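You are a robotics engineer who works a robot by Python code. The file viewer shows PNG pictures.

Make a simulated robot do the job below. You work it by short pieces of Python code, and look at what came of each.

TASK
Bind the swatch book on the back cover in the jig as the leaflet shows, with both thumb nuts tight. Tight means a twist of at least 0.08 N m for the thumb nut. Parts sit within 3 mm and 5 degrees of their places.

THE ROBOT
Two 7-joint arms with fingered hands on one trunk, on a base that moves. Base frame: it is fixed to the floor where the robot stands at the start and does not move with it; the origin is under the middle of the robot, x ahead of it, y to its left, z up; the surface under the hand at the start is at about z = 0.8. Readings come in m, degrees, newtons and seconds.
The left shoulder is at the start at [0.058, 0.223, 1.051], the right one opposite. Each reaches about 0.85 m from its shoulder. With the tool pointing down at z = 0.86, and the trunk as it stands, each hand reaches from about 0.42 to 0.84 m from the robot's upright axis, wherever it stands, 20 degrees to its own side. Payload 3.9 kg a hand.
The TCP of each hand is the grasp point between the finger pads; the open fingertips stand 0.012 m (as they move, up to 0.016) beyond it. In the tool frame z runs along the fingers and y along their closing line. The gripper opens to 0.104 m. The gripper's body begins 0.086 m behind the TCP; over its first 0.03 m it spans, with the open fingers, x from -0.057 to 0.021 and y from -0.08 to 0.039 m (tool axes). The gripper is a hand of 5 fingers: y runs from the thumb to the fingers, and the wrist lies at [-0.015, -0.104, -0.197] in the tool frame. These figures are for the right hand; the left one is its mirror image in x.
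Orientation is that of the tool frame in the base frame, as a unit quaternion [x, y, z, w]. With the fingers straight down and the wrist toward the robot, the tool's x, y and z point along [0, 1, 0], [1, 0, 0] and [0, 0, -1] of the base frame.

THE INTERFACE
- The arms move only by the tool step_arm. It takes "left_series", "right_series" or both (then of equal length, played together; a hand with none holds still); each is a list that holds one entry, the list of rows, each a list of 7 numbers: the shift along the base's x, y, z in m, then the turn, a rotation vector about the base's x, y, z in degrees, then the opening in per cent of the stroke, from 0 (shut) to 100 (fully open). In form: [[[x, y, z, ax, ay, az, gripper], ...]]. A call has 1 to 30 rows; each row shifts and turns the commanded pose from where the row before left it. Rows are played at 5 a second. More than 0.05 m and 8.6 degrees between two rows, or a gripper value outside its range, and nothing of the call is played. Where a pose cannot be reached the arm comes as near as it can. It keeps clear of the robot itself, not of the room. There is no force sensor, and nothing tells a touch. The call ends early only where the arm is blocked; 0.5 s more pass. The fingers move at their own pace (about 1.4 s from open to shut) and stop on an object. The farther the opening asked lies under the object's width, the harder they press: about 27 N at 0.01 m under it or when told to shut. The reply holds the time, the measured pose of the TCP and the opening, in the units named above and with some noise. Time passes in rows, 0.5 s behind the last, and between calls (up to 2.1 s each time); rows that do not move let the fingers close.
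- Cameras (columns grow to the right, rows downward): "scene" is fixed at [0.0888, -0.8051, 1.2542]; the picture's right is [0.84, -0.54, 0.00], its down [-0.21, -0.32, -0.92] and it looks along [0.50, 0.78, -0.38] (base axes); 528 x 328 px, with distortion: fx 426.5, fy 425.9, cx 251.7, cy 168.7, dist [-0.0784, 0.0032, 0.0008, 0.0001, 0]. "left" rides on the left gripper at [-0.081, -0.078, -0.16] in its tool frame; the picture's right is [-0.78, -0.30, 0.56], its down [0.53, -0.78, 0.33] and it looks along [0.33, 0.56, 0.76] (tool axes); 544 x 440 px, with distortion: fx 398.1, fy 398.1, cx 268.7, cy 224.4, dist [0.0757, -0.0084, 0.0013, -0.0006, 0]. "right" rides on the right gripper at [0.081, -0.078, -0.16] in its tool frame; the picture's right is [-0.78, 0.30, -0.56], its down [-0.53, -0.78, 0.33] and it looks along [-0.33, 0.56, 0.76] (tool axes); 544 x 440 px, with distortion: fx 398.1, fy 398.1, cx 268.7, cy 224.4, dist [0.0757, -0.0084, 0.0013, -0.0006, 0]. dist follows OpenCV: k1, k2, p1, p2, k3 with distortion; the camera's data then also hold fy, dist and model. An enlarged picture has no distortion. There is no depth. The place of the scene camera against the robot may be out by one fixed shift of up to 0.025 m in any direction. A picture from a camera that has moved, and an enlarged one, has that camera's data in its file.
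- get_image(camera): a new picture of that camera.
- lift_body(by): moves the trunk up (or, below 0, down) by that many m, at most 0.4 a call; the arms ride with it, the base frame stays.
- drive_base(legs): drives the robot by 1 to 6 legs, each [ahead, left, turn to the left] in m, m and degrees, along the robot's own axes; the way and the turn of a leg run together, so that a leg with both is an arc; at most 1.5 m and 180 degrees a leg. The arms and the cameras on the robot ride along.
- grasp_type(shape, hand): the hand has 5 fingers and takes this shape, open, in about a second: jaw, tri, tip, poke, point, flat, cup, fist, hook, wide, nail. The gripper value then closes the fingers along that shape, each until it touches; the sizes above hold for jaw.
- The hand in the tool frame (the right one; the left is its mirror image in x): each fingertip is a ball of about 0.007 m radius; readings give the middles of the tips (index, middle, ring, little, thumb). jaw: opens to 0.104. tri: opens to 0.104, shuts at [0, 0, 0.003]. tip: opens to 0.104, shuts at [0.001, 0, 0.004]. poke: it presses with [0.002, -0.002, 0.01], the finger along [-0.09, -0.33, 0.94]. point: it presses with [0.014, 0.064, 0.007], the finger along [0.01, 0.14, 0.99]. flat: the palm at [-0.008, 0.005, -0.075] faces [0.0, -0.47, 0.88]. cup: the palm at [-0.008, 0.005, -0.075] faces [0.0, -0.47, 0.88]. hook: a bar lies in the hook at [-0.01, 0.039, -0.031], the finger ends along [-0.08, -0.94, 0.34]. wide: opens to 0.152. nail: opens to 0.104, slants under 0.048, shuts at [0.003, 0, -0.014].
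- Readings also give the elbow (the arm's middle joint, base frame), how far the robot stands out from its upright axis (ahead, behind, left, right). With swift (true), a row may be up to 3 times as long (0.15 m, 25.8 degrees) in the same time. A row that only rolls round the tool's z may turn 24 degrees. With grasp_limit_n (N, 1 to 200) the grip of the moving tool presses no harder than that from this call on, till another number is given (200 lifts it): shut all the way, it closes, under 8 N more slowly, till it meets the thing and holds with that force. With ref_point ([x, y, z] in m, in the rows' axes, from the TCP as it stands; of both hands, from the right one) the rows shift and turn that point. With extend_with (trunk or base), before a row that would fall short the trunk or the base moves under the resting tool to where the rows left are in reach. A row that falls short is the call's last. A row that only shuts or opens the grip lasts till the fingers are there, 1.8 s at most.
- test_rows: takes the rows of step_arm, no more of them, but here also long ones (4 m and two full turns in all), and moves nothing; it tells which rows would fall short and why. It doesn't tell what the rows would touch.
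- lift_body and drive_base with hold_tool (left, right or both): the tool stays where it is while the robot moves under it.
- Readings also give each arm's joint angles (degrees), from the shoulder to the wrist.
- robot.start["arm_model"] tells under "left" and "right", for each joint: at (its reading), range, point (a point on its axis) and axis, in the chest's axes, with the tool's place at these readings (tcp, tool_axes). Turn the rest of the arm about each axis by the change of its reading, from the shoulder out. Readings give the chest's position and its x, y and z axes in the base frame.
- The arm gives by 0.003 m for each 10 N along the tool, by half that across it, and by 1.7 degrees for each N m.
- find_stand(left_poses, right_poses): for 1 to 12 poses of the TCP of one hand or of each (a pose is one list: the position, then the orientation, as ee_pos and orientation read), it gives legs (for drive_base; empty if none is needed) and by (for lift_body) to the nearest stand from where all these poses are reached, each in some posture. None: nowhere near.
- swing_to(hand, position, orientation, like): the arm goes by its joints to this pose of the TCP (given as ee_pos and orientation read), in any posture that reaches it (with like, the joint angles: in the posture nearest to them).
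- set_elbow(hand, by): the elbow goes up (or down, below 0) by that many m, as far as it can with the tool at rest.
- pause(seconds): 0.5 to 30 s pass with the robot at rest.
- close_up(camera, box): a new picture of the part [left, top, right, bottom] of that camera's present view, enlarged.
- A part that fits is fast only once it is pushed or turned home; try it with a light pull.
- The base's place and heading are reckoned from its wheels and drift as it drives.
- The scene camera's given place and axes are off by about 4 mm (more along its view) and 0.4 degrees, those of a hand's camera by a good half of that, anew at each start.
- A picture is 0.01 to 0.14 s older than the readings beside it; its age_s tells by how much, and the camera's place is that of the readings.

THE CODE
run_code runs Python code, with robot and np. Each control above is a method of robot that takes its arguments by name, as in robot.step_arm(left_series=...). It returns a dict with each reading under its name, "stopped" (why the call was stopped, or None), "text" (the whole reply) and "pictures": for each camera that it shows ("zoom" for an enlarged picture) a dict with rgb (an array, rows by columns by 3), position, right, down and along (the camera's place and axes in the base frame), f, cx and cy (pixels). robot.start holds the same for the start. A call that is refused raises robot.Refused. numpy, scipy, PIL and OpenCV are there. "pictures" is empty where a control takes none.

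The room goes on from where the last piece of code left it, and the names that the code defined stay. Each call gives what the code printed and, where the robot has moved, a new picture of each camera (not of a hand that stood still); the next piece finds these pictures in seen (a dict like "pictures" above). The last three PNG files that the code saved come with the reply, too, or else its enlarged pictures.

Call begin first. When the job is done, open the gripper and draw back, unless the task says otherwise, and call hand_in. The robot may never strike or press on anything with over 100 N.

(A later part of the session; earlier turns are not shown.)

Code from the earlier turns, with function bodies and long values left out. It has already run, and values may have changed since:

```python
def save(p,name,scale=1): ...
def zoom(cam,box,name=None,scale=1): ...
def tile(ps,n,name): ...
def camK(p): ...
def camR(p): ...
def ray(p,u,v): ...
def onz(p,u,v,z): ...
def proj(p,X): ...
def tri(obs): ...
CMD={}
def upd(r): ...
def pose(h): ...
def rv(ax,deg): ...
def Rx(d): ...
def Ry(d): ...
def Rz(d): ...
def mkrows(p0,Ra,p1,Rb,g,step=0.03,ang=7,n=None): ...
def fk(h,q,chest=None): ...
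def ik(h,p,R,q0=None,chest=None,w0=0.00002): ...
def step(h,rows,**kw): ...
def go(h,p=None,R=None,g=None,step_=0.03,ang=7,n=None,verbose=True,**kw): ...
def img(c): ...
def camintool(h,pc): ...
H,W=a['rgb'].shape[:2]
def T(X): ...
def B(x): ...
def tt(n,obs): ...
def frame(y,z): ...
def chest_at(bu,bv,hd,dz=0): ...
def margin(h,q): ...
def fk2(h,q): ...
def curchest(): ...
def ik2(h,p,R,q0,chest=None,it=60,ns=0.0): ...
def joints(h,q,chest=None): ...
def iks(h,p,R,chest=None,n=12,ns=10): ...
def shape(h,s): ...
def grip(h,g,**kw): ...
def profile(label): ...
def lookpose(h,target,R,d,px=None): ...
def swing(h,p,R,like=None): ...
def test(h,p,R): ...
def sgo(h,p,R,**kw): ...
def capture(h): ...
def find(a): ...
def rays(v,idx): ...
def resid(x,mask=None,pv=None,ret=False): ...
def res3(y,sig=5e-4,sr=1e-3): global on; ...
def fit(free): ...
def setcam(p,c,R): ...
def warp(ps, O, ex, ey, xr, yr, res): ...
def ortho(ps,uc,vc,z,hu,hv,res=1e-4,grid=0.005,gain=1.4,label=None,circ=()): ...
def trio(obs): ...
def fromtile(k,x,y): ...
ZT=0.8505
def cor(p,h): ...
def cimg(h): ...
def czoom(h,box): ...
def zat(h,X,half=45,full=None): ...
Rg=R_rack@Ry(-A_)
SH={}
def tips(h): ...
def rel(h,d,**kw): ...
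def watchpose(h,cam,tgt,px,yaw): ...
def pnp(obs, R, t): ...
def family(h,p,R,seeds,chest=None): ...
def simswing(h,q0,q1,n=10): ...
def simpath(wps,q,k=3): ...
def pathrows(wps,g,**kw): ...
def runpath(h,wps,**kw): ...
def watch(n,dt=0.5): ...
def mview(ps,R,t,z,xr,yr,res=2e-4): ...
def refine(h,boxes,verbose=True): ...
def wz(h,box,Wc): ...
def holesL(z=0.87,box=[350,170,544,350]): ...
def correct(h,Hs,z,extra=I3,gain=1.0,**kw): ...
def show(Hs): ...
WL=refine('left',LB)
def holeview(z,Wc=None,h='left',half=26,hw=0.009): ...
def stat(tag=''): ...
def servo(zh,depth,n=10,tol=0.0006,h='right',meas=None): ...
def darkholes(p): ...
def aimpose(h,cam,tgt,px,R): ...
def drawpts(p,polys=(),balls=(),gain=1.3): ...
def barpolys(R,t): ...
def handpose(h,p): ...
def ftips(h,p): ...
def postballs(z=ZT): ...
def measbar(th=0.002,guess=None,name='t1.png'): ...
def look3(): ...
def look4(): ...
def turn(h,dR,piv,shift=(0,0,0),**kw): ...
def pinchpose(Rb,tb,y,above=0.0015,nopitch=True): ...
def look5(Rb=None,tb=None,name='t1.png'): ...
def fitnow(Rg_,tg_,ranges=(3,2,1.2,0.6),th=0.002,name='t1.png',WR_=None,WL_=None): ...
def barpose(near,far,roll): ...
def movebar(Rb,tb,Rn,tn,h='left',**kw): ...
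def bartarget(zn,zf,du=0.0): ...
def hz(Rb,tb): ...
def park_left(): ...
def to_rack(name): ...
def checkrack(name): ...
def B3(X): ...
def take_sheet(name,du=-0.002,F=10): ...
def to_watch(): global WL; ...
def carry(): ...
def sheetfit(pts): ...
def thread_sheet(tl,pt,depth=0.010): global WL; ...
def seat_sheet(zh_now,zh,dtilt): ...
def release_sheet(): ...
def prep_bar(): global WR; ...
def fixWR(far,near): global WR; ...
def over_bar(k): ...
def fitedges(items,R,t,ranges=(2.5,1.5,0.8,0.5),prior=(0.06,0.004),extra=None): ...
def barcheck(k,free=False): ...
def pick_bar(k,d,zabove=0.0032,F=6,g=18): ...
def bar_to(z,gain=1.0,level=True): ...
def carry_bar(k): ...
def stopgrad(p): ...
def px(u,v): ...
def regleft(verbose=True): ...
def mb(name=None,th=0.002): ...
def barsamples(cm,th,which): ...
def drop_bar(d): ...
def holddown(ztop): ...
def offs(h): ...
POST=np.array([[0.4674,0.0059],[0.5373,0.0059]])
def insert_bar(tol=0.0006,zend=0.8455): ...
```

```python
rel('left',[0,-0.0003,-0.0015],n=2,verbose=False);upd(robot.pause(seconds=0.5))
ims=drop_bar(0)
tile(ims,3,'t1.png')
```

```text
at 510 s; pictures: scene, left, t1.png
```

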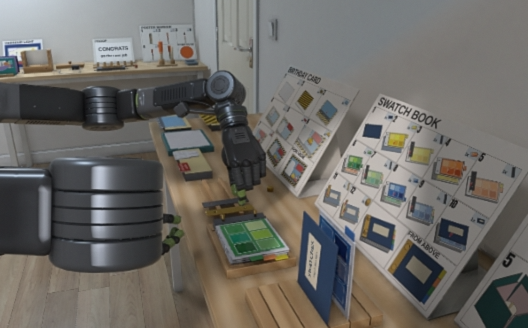

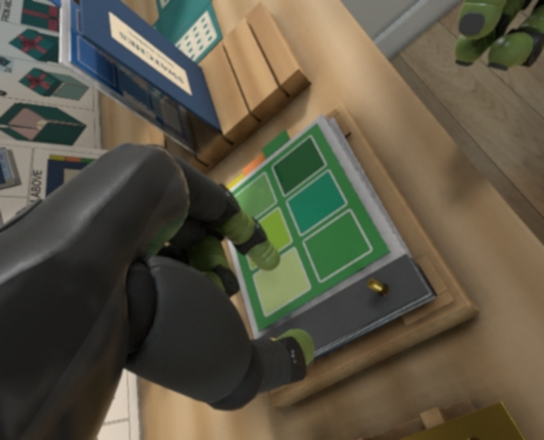

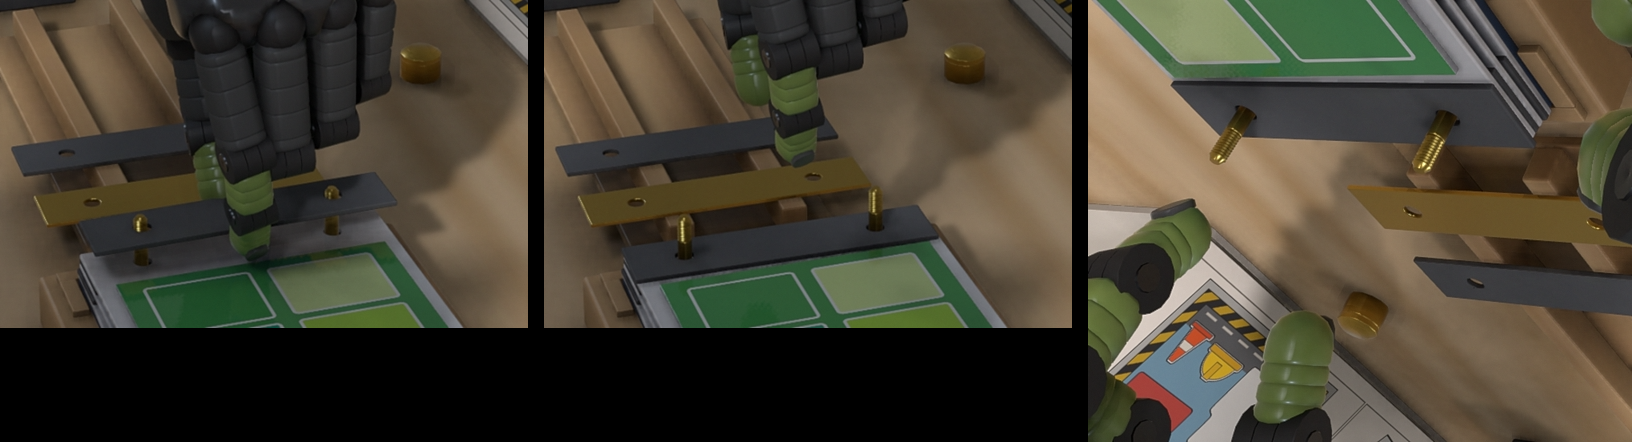

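```python
park_left();print(offs('left'))
to_rack('blue')
Y=SH['blue'];go('right',B([Y[0]-0.001,Y[1]-0.016,Y[2]-0.019+0.004]),Rg,step_=0.008)
tile([checkrack('blue'),zoom('scene',[280,195,400,300])],2,'t1.png')
```

```text
left at [0.5585 0.0409 1.0001] err [-0.0005 -0.0005  0.0008] [-0.2  0.1 -0.2] open 0.0316 q [96.3, 38.2, -68.4, 65.9, 75.8, -90.8, 25.9]
(array([-0.0005,  0.0018,  0.0026]), array([-0.0003, -0.0006,  0.0008]))
[ 0.5713 -0.3603  0.9462] [-0.0001 -0.0003  0.0014] [61.2, 42.2, -41.8, 49.8, 136.9, -56.7, -0.7]
right at [ 0.4677 -0.475   0.9429] err [0.0015 0.0005 0.0021] [ 0.1 -0.1  0.2] open 0.0077 q [60.1, 41.3, -42.0, 52.6, 135.9, -53.6, 0.4]
hand [ 0.5736 -0.3385  0.9419] cmd [ 0.5733 -0.3387  0.9408] tips [[0.5849, -0.3335, 0.9487], [0.5863, -0.3364, 0.9329], [0.5603, -0.3347, 0.9412]]
at 528 s; pictures: scene, right, left, t1.png
```

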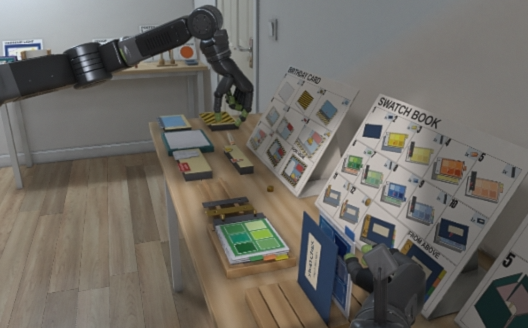

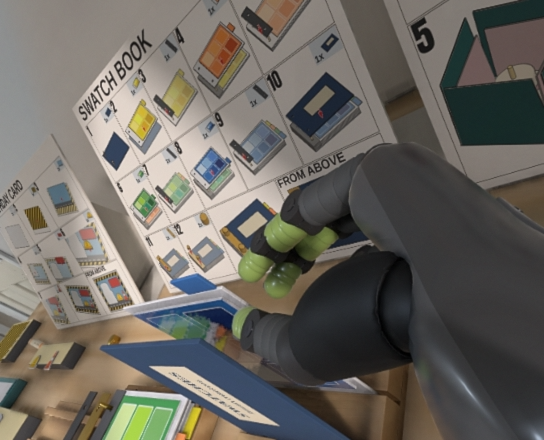

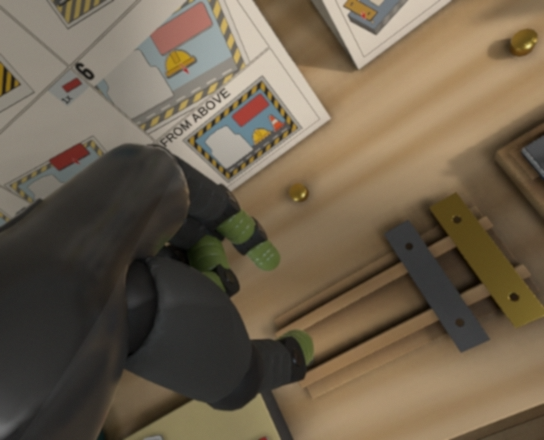

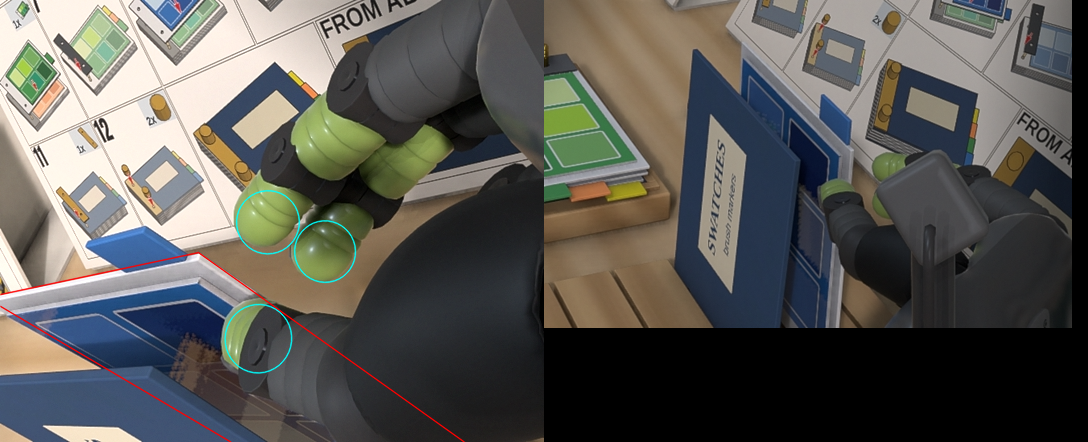

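```python
take_sheet('blue',du=-0.0015)
rel('right',[0,0,0.18],step_=0.010)
to_watch()
tile(holeview(ZT)+[wz('left',[330,120,544,400],WL)],3,'t2.png')
```

```text
right at [ 0.472  -0.4485  0.9372] err [0.0003 0.0026 0.0004] [ 0.1 -0.1  0.2] open 0.0077 q [58.6, 40.5, -42.3, 56.7, 134.5, -49.7, 2.1]
hand [ 0.5722 -0.3126  0.9369] cmd [ 0.5723 -0.3137  0.9368] tips [[0.5835, -0.3076, 0.9437], [0.5849, -0.3104, 0.928], [0.5589, -0.3088, 0.9363]]
0.0002 [[0.0079, 0.0077, 0.0046], [-0.0095, 0.0081, 0.0044], [-0.0258, -0.0047, -0.066], [-0.0366, -0.0057, -0.0698], [-0.0004, -0.0069, 0.0036]]
hand [ 0.5722 -0.3129  0.9371] cmd [ 0.5723 -0.3137  0.9368] tips [[0.5799, -0.3069, 0.9441], [0.5803, -0.3101, 0.927], [0.5653, -0.3094, 0.9361]]
right at [ 0.4726 -0.4513  1.1474] err [ 0.0009 -0.0002  0.0006] [ 0.1 -0.1  0.2] open 0.0002 q [82.8, 46.5, -51.4, 63.3, 128.2, -51.6, 28.8]
left at [ 0.5344 -0.0532  0.9418] err [0.0013 0.002  0.0025] [-0.   0.1 -0. ] open 0.0316 q [91.7, 30.6, -72.9, 70.2, 72.3, -85.1, 38.1]
refine left 104 [1.14 1.52 0.65] [ 0.016 -0.019 -0.006] 0.23
at 539 s; pictures: scene, right, left, t1.png, t2.png
```

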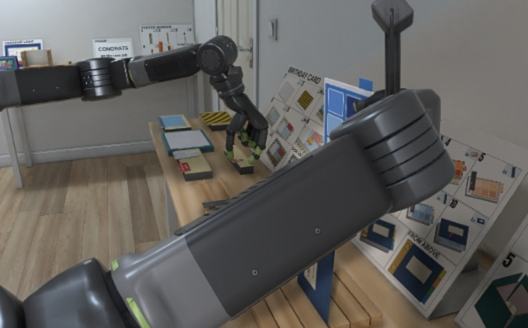

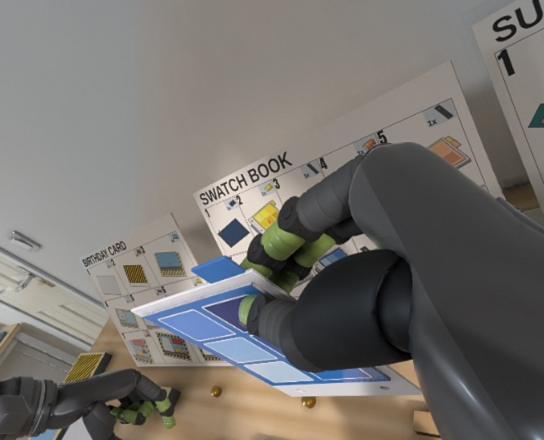

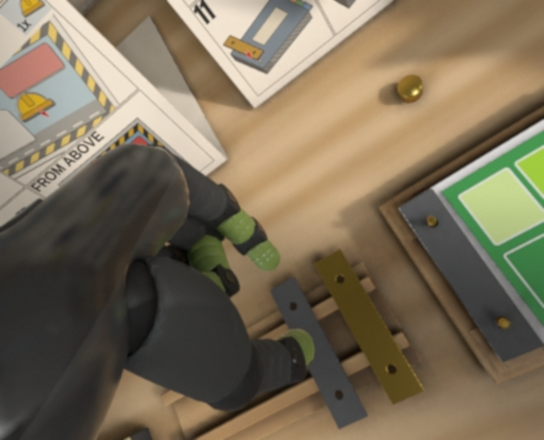

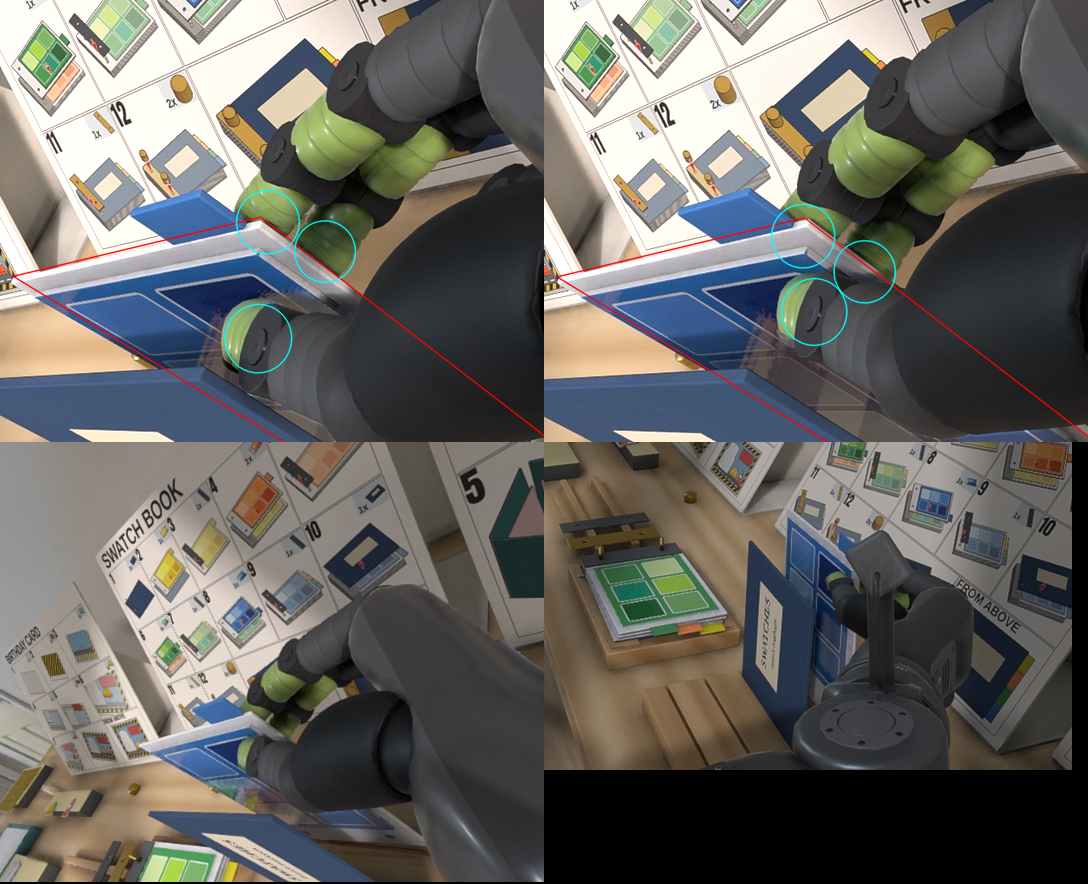

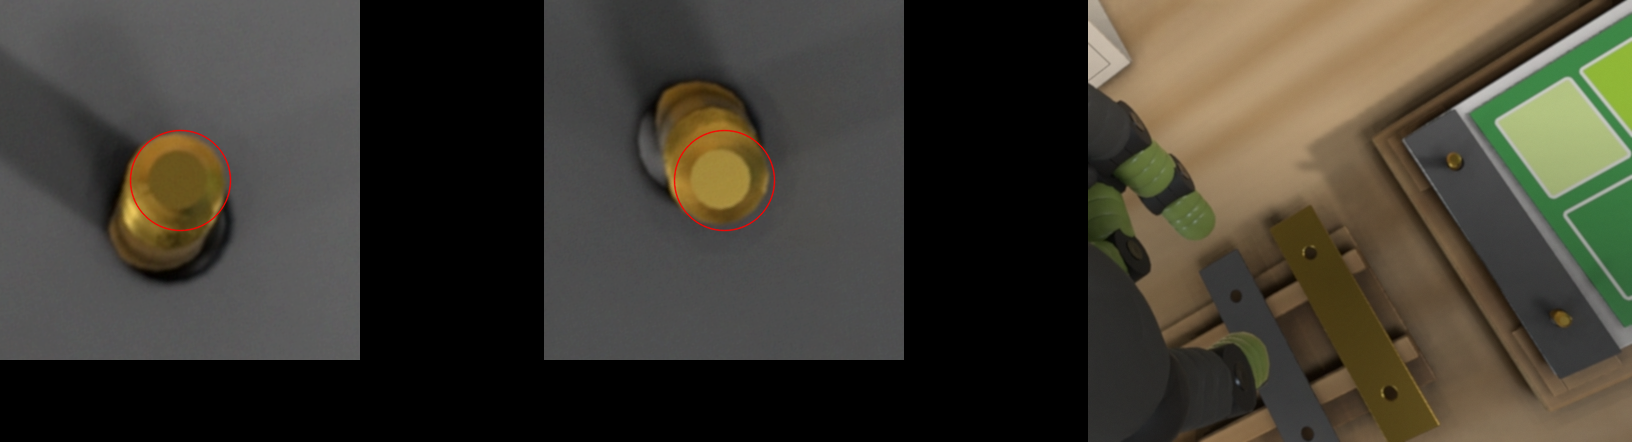

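```python
POST=np.array([[0.4674,0.0060],[0.5373,0.0060]])
carry()
Hs,p=holesL(0.9);show(Hs)
a=czoom('right',[120,250,330,420]);a2=czoom('right',[270,300,440,438])
tile([a,a2,p],3,'t1.png')
```

```text
left at [0.5594 0.0408 0.9815] err [ 0.0004 -0.0006  0.0022] [-0.1  0.1 -0.2] open 0.0316 q [94.2, 38.9, -68.8, 67.0, 75.3, -88.8, 26.3]
[ 0.4542 -0.1106  0.9252] [-0.0016  0.0008  0.0002] [102.2, 17.9, -111.1, 115.0, 35.1, -81.5, -85.4]
left at [ 0.5331 -0.0572  0.9409] err [ 0.     -0.002   0.0016] [-0.1  0.1 -0.2] open 0.0316 q [91.3, 30.2, -71.8, 70.6, 71.6, -86.0, 38.6]
refine left 111 [ 0.4  -0.03  0.9 ] [-0.004 -0.011 -0.036] 0.27
err mm [[-3.38, -0.6], [-3.28, -0.73]] z [0.8927 0.8927]
at 556 s; pictures: scene, right, t1.png
```

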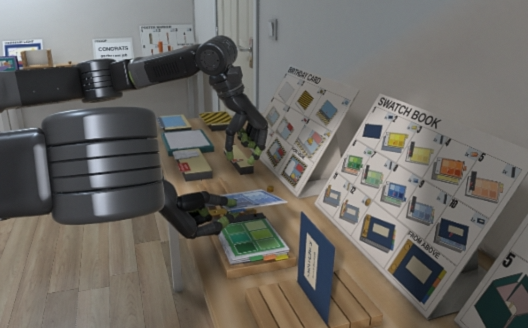

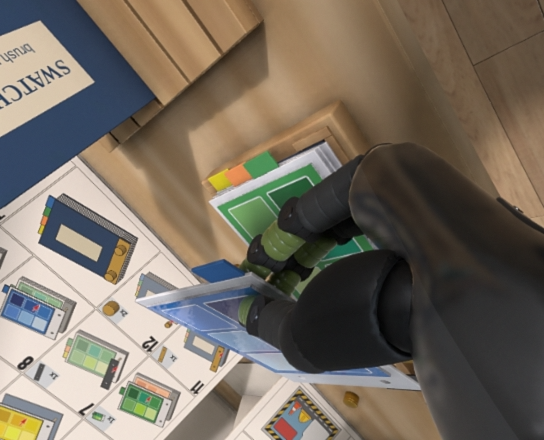

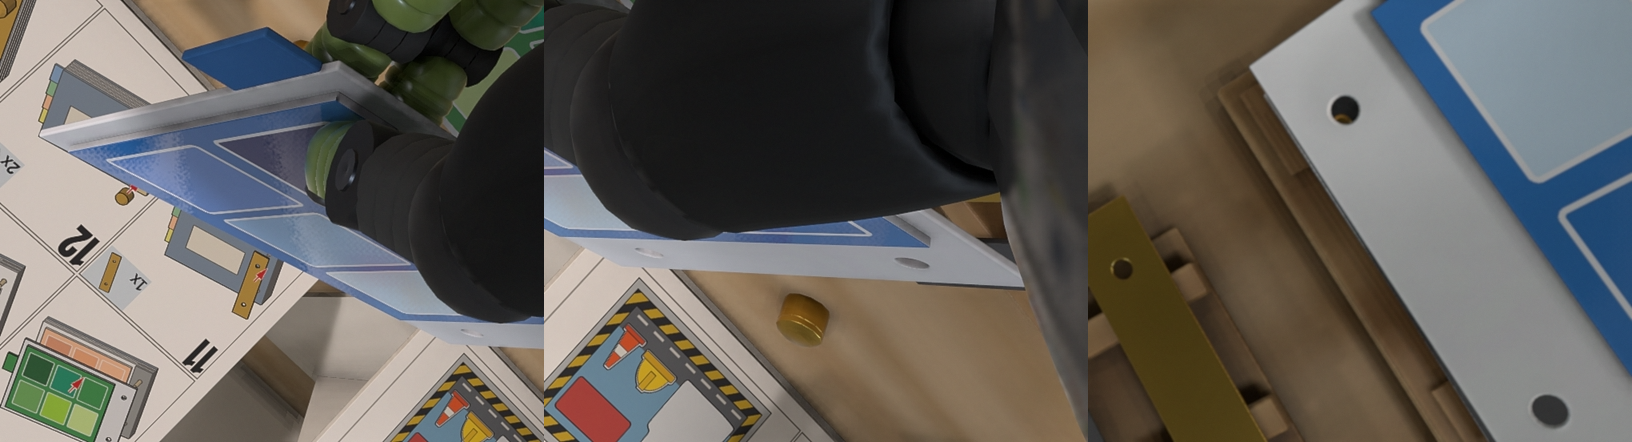

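```python
tl,pt=sheetfit([(41,136),(338,67),(650-W,252),(912-W,263)])
print(tl,pt)
thread_sheet(tl,pt,depth=0.009)
```

```text
tilt 15.4 pitch -0.3 holes [0.4642 0.0049 0.8911] [0.5342 0.0051 0.8915] [-0.3 -0.7  0.2  0.4  1.7  1.1  2.   0.6  0.4 -0.5  0.6 -3.4]
15.388267539826677 -0.2975844681042711
refine left 109 [ 0.42 -0.04  0.9 ] [ 0.009 -0.012 -0.026] 0.24
err mm [[-0.02, -0.61], [0.08, -0.9]] z [0.8639 0.8639]
err mm [[0.99, -0.64], [1.09, -0.94]] z [0.855 0.855]
err mm [[-0.2, -0.58], [-0.1, -0.25]] z [0.8548 0.8548]
True
 562.2 [[-0.31, -0.13], [-0.21, 0.43]] 0.8468 ft [[7.9, 7.7, 4.6], [-7.1, 8.1, 4.5], [-0.5, -7.2, 3.3]] rot [-0.6 -0.4  0. ]
[ 0.4596 -0.1111  0.8718]
at 562 s; pictures: scene, right, t1.png
```

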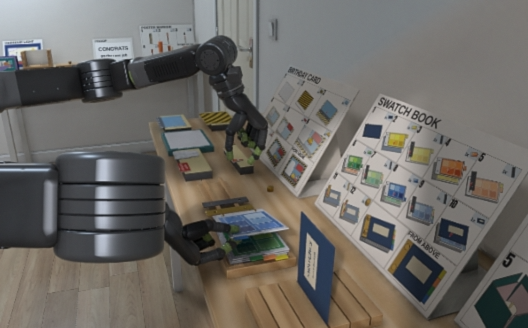

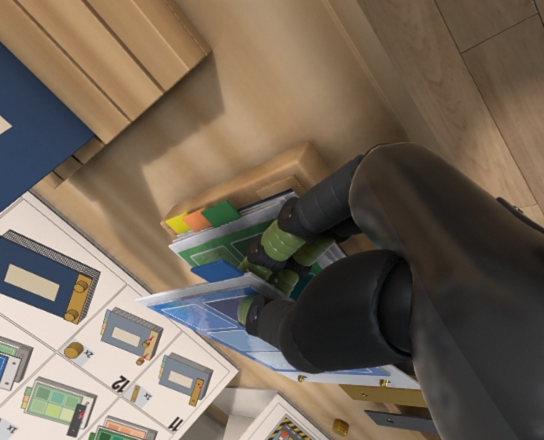

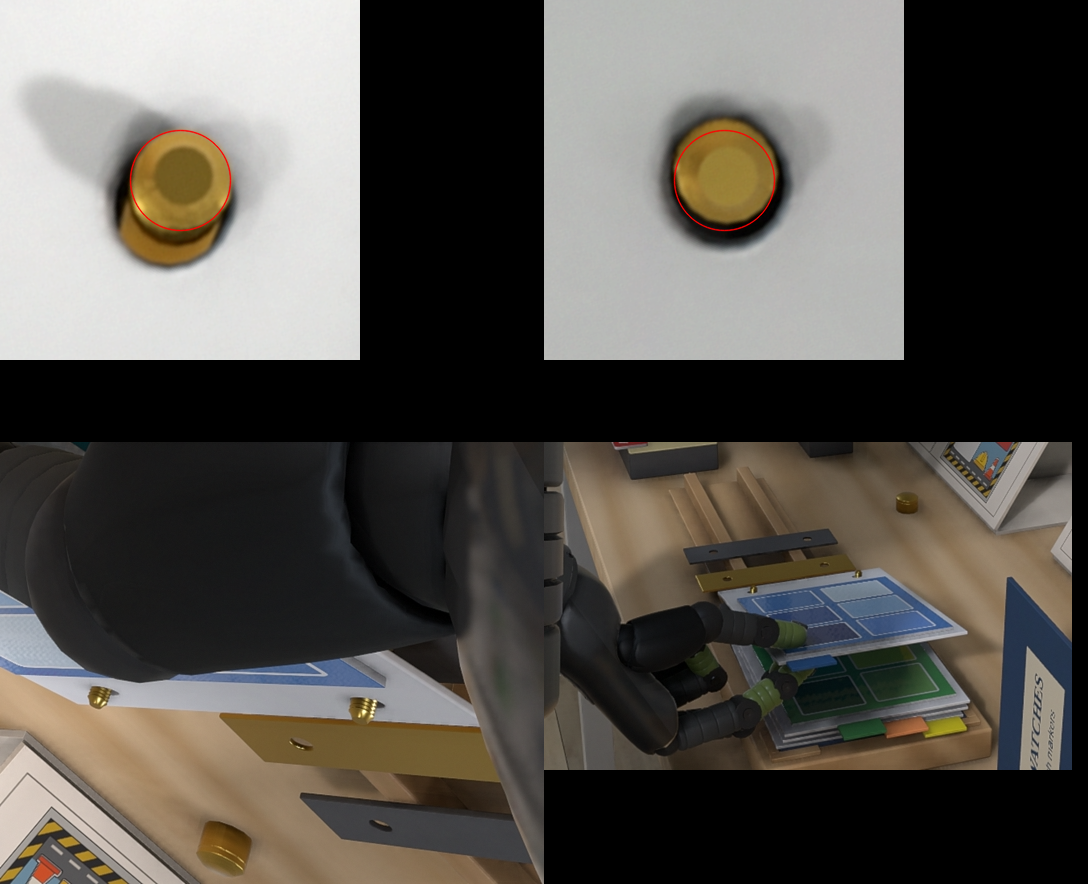

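```python
import inspect
i1=seat_sheet(0.8468,0.8415,3.9)
tile(i1,2,'t2.png')
stat()
```

```text
right at [ 0.4154 -0.2245  0.8758] err [-0.0003 -0.0001  0.0014] [ 0.1 -0.4 -0. ] open 0.0002 q [96.4, 16.4, -114.7, 111.0, 28.3, -79.2, -83.4]
[ 0.4596 -0.1091  0.8744]
 565.1 [[0.92, 0.72], [1.02, 0.91]] 0.8438 ft [[7.9, 7.7, 4.6], [-7.1, 8.1, 4.5], [-0.5, -7.2, 3.3]] rot [ 0.1 -0.4  0.1]
at 565 s; pictures: scene, right, t2.png
```

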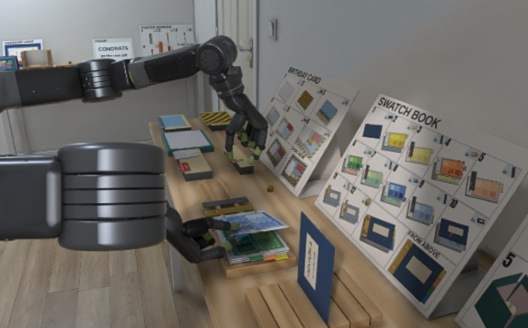

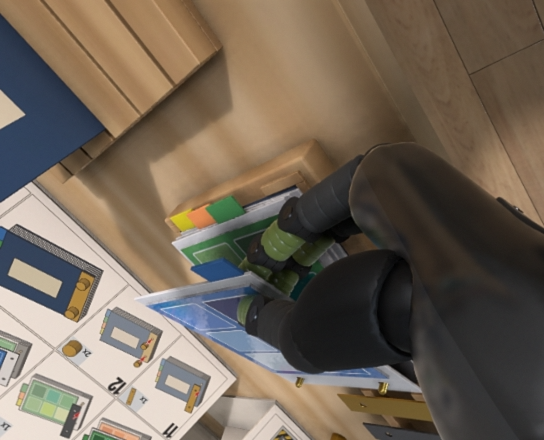

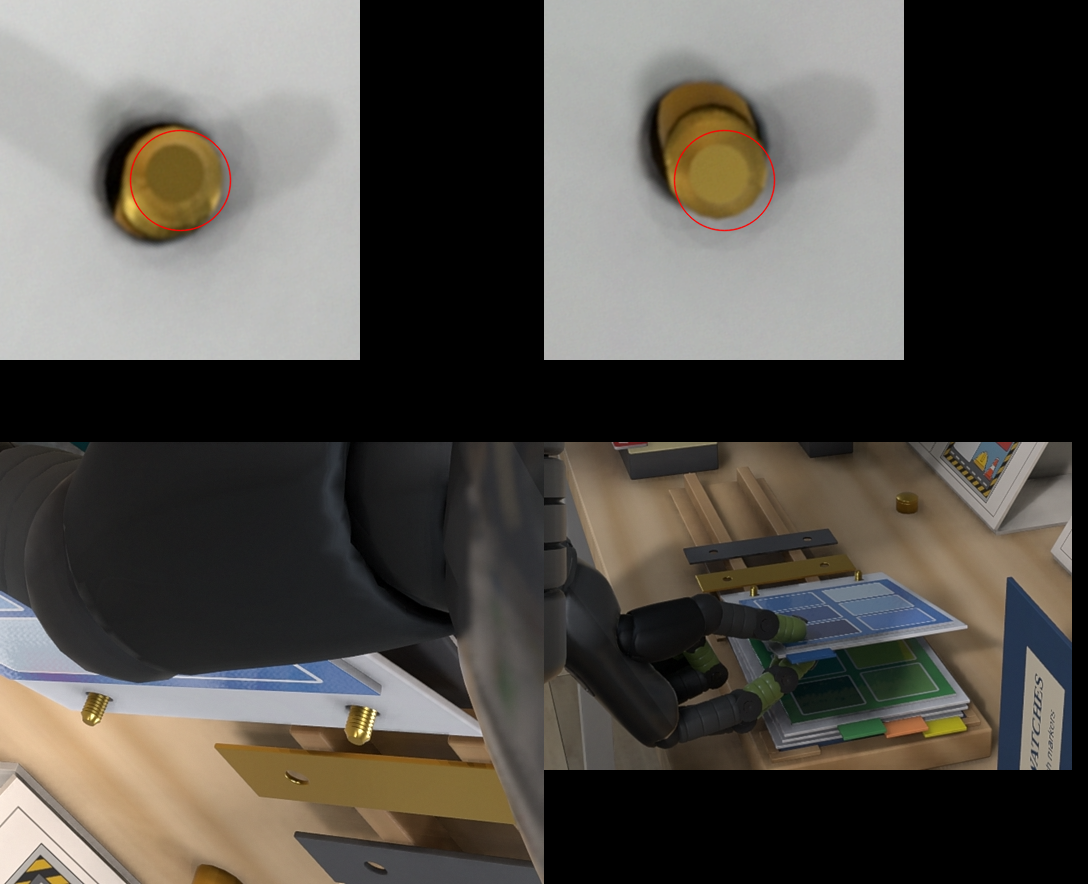

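```python
rel('right',[-0.0004,-0.0004,-0.0013],n=2);upd(robot.pause(seconds=0.5));stat()
i2=holddown(0.8425)
tile(i2,2,'t2.png')
```

```text
right at [ 0.4152 -0.2239  0.8739] err [-0.      0.0008  0.0008] [-0.4 -0.1  0.1] open 0.0002 q [96.4, 16.2, -114.9, 110.8, 28.6, -79.4, -83.7]
 566.5 [[0.97, 0.65], [1.07, 0.85]] 0.8432 ft [[7.9, 7.7, 4.6], [-7.1, 8.1, 4.5], [-0.5, -7.2, 3.3]] rot [-0.4 -0.2 -0.1]
left at [ 0.4815 -0.1198  0.8583] err [0.0003 0.0008 0.0028] [-0.1  0.1 -0.2] open 0.0002 q [83.3, 25.8, -76.0, 78.6, 64.4, -80.8, 51.8]
[[0.5015 0.0074 0.8523]
 [0.4866 0.0098 0.8584]]
at 570 s; pictures: scene, left, t2.png
```

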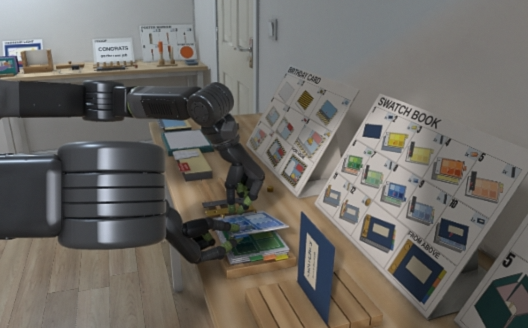

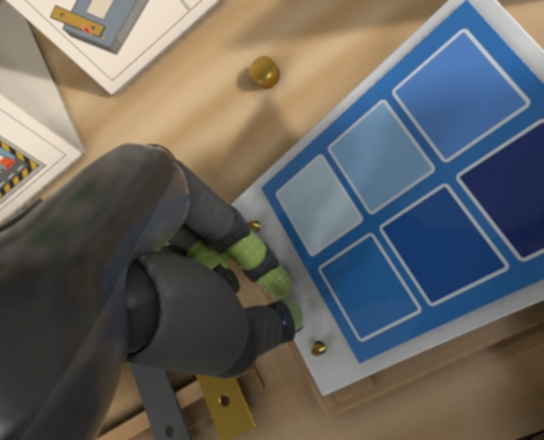

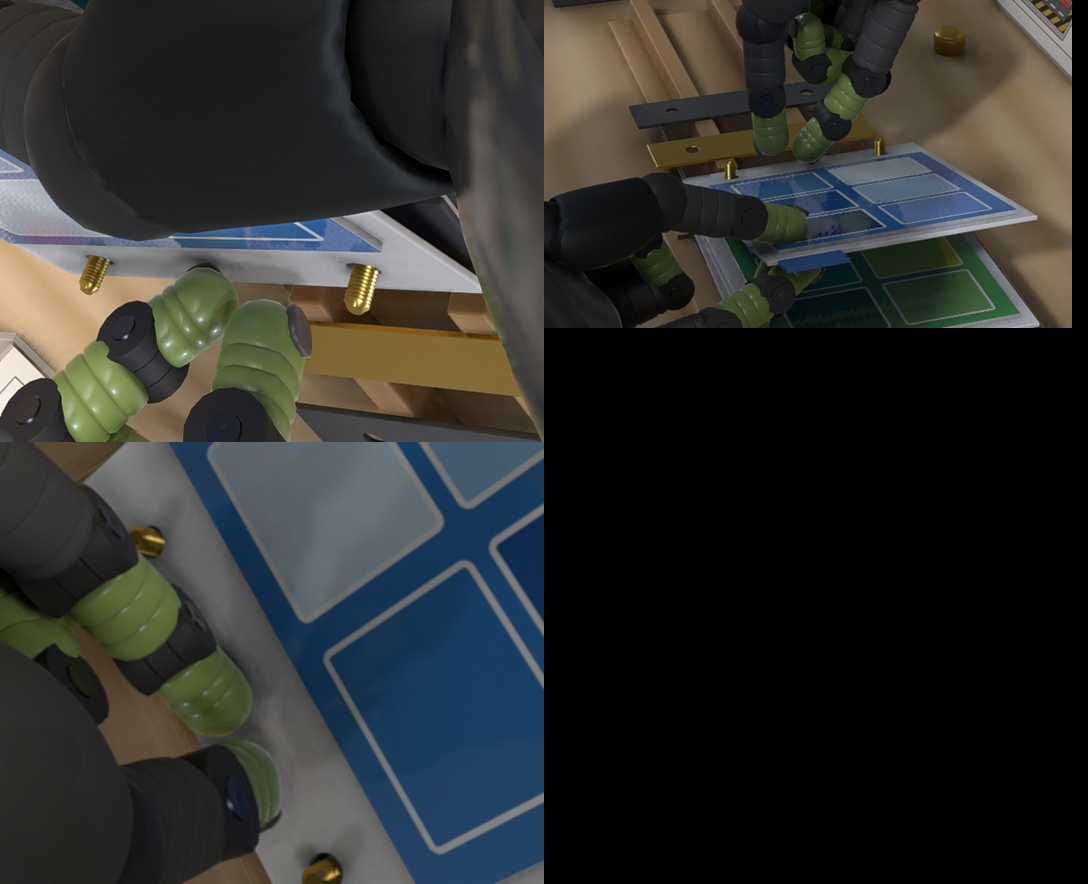

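```python
rel('left',[0,0,-0.002],n=2);upd(robot.pause(seconds=0.5));print(tips('left')[[0,4]])
release_sheet()
```

```text
left at [ 0.4822 -0.1202  0.856 ] err [0.001  0.0004 0.0025] [-0.2  0.2 -0.2] open 0.0009 q [83.2, 25.8, -76.0, 78.7, 64.3, -80.6, 51.8]
[[0.5031 0.0066 0.8494]
 [0.4882 0.009  0.8555]]
at 576 s; pictures: scene, right, left, t1.png
```

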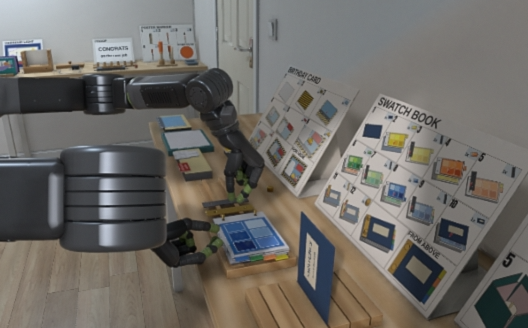

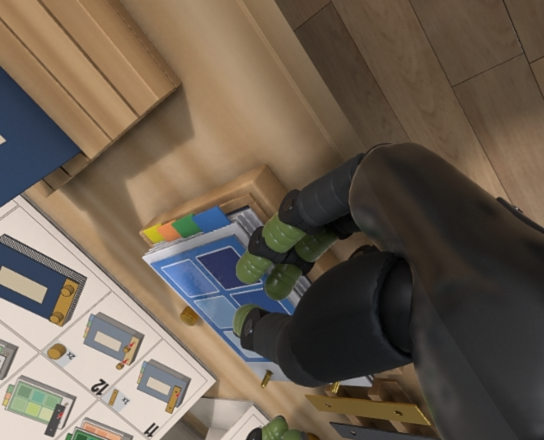

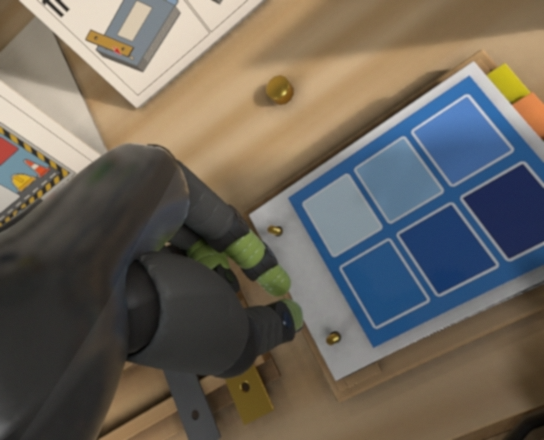

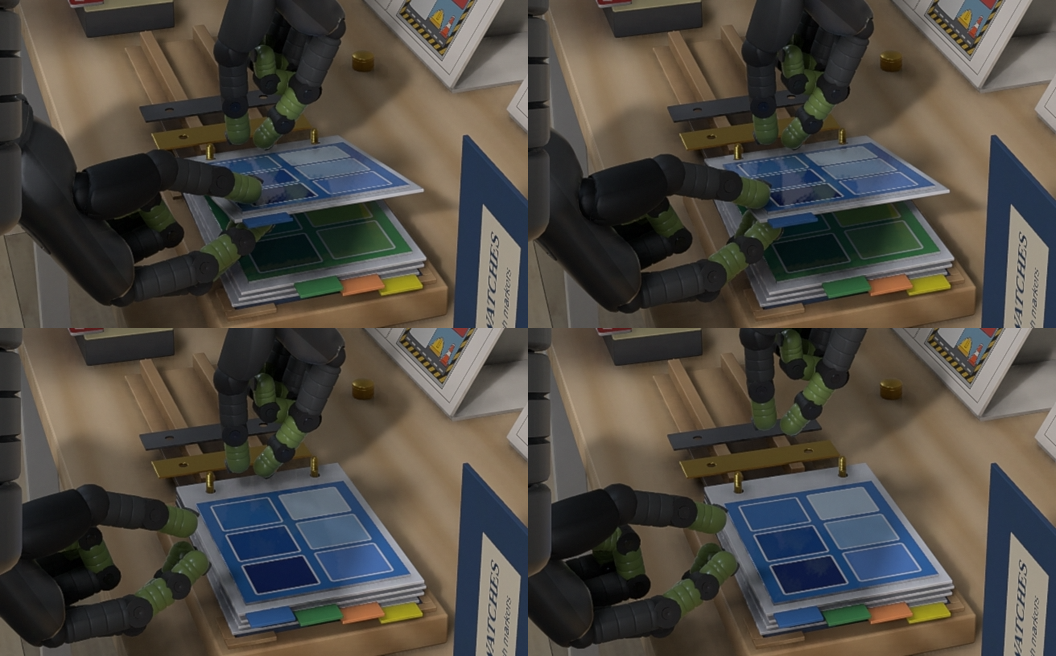

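```python
c,b=prep_bar()
print(offs('left'))
print(T(handpose('left',setcam(img('left'),*WL))[0]-CMD['left'][0]))
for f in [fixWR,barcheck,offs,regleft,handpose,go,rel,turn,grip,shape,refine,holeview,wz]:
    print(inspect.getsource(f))
```

```text
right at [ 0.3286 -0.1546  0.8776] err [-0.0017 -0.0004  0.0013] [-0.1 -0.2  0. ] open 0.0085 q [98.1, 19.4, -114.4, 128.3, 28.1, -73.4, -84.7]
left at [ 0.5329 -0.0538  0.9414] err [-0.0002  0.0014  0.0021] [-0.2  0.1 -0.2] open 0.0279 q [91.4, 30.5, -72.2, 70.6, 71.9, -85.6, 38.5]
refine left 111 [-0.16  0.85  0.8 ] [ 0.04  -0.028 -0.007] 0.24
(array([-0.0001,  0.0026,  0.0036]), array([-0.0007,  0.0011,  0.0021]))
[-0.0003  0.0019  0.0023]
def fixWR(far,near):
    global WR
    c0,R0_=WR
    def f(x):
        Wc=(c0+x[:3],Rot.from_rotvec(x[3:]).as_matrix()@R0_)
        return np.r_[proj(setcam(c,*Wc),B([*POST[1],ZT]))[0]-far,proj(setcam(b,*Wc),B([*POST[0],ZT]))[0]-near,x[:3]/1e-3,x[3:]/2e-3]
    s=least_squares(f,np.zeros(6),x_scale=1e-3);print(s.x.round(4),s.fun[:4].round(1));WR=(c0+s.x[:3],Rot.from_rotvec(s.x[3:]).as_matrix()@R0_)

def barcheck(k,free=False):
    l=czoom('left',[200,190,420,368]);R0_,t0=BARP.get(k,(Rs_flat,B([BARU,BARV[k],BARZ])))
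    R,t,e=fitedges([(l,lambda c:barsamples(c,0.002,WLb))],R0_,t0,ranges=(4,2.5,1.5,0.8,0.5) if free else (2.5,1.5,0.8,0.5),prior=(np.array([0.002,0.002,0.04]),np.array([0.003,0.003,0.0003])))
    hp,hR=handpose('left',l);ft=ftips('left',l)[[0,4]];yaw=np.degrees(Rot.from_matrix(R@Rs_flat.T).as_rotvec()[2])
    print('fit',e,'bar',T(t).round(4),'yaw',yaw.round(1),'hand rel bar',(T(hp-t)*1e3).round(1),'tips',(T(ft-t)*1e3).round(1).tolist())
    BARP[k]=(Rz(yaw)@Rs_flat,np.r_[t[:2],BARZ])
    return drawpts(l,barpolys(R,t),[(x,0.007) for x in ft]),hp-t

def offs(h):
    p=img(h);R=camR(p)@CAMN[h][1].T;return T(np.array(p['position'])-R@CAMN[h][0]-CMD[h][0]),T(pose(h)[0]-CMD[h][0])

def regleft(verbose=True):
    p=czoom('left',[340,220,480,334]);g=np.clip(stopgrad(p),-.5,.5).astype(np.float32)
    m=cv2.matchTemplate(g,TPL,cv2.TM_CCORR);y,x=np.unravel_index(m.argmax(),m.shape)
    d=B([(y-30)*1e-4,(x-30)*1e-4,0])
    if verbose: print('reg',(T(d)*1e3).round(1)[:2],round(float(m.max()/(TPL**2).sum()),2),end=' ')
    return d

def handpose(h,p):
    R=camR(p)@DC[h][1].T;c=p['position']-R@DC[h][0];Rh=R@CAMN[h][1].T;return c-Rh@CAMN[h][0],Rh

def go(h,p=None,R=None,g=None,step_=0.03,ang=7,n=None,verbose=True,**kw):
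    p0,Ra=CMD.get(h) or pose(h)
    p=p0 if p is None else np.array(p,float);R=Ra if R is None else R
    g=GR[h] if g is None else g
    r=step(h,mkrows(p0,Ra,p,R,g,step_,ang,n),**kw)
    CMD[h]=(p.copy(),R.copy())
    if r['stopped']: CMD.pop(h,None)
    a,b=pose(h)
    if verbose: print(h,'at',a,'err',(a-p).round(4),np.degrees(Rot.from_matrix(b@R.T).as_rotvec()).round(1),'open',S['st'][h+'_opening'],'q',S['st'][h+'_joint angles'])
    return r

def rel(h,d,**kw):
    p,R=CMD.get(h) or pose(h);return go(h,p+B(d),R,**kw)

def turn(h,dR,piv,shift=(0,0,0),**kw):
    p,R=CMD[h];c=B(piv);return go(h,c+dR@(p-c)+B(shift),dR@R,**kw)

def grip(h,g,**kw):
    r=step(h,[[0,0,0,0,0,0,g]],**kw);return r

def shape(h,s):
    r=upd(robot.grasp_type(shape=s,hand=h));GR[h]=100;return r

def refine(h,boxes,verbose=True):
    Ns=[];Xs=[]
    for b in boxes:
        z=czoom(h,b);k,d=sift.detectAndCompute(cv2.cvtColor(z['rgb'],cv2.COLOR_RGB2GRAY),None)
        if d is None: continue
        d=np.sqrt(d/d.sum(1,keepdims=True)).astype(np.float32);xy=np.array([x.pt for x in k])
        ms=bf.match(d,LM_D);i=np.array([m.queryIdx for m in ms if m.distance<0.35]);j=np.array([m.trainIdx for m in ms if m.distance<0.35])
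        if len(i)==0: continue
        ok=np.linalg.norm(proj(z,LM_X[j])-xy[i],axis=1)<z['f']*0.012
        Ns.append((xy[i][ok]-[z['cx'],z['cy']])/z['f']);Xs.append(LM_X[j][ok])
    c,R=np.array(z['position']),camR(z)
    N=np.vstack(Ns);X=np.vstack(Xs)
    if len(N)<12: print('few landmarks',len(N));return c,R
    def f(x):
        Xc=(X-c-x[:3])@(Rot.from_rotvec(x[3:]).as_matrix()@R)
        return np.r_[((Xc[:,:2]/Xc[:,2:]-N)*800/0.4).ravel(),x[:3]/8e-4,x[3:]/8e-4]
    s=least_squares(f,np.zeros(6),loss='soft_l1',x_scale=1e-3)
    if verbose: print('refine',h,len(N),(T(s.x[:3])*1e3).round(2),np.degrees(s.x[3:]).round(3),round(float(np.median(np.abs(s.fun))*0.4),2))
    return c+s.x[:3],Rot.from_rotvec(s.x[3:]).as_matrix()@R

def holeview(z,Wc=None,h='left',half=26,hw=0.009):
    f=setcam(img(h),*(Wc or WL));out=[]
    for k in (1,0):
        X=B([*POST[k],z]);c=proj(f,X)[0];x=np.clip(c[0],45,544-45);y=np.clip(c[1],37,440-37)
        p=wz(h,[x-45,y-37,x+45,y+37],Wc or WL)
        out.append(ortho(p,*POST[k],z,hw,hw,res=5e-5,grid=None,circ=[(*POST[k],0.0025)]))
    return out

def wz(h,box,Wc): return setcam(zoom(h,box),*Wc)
at 581 s; pictures: scene, right, left, t1.png
```

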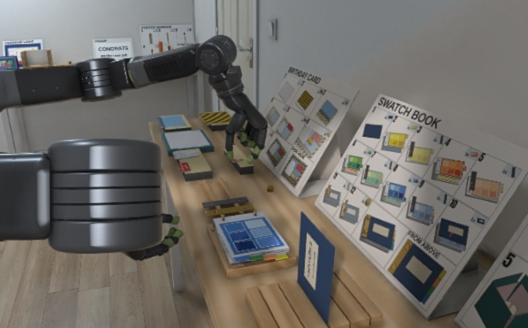

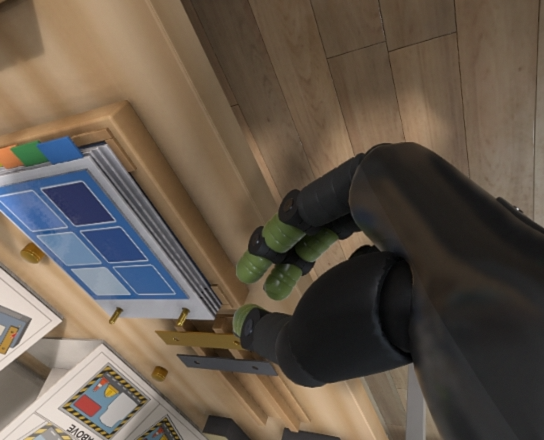

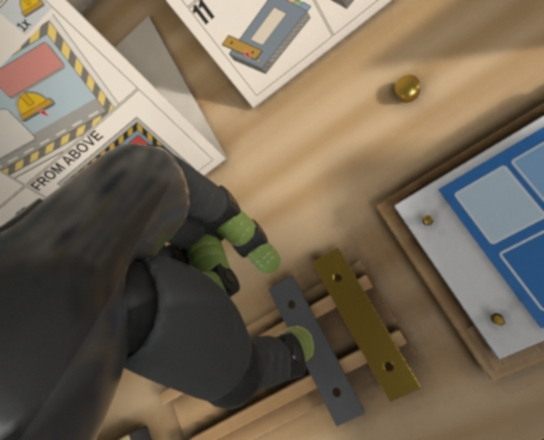

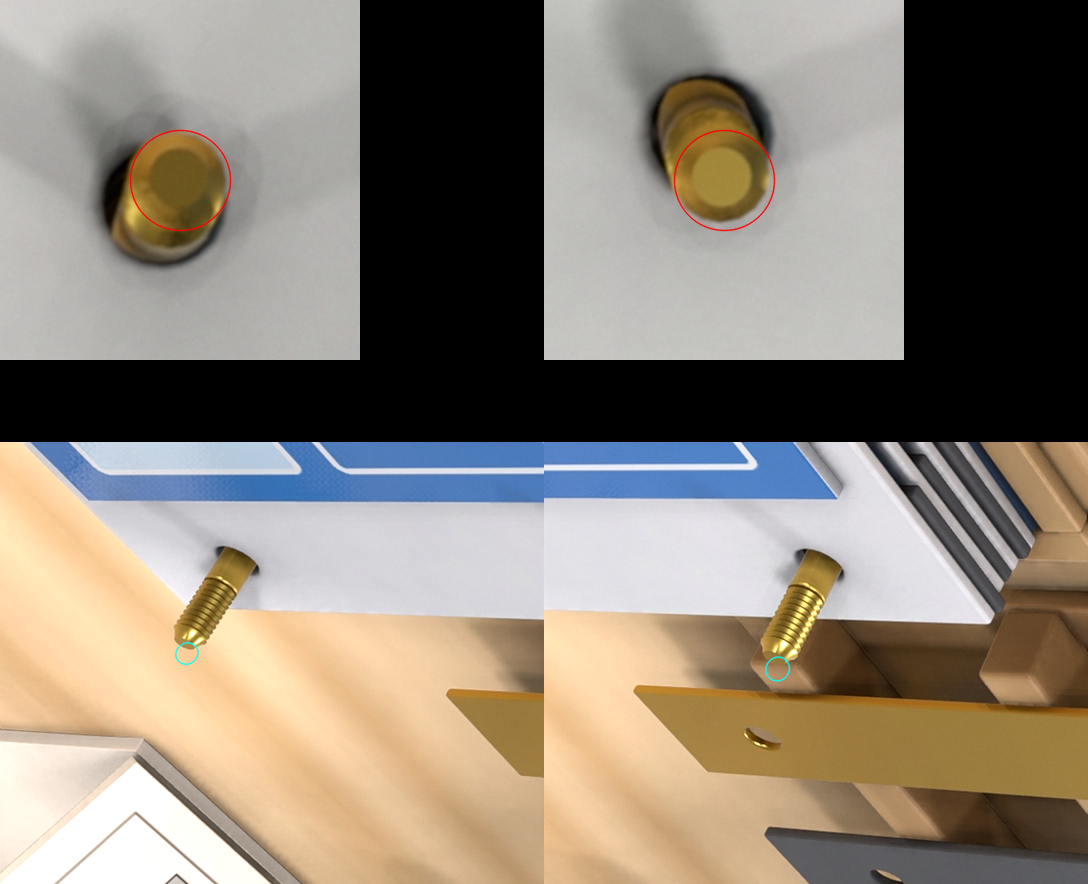

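```python
POST[:]=[[0.4676,0.0061],[0.5375,0.0060]]
fixWR((187,644-H),(779-W,659-H))
im,d=over_bar(3)
print(offs('left'),T(CMD['left'][0]))
tile([im],1,'t1.png')
```

```text
[ 0.0006  0.0005  0.0006  0.0007 -0.0005  0.0005] [ 0.4 -0.  -0.4  0.1]
left at [0.5332 0.0132 0.9525] err [0.0018 0.0003 0.0025] [-0.1 -0.1 -0.2] open 0.0279 q [84.0, 47.3, -63.2, 80.6, 88.3, -70.6, -15.4]
left at [ 0.5182 -0.0097  0.9011] err [0.0009 0.     0.0011] [-0.1  0.1 -0.3] open 0.0279 q [81.9, 34.2, -61.7, 56.9, 104.2, -87.8, -69.5]
left at [ 0.5195 -0.0097  0.8399] err [ 0.0021 -0.0005  0.0019] [-0.1  0.1 -0.2] open 0.0269 q [76.0, 33.1, -61.5, 54.7, 102.2, -83.5, -74.1]
fit (58, 0.04) bar [0.501  0.1245 0.817 ] yaw 0.0 hand rel bar [ 2.1  0.8 21.8] tips [[2.7, -21.1, 18.3], [2.1, 22.1, 18.6]]
(array([0.0016, 0.001 , 0.0013]), array([0.0019, 0.    , 0.002 ])) [0.5022 0.125  0.838 ]
at 587 s; pictures: scene, left, t1.png
```

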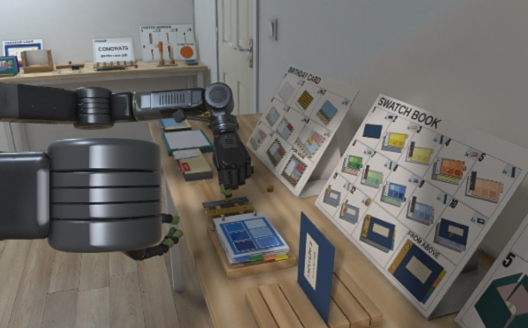

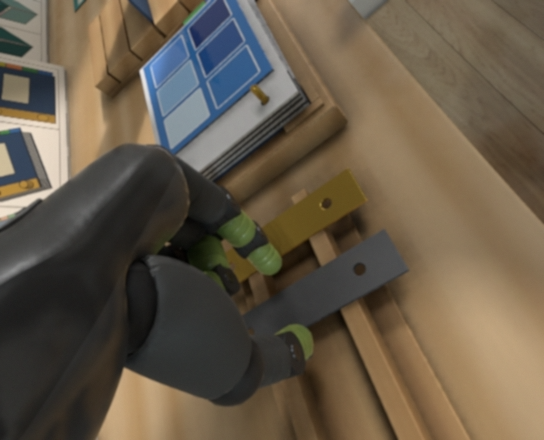

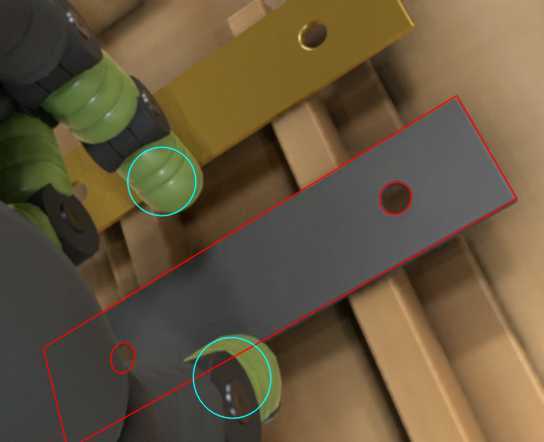

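```python
pick_bar(3,d,zabove=0.0028)
```

```text
fit (58, 0.042) bar [0.5009 0.1246 0.817 ] yaw -0.0 hand rel bar [-0.1  0.3  4. ] tips [[0.6, -21.6, 1.1], [0.0, 21.6, 0.2]]
0.0228 [-0.0005, 0.0168, 0.0032] [0.0, -0.0179, 0.002]
fit (63, 0.083) bar [0.5008 0.1244 0.8169] yaw -0.7 hand rel bar [0.1 0.5 4.1] tips [[-0.5, -16.4, 1.5], [0.1, 18.3, 1.6]]
0.0168
at 594 s; pictures: scene, left, t1.png
```

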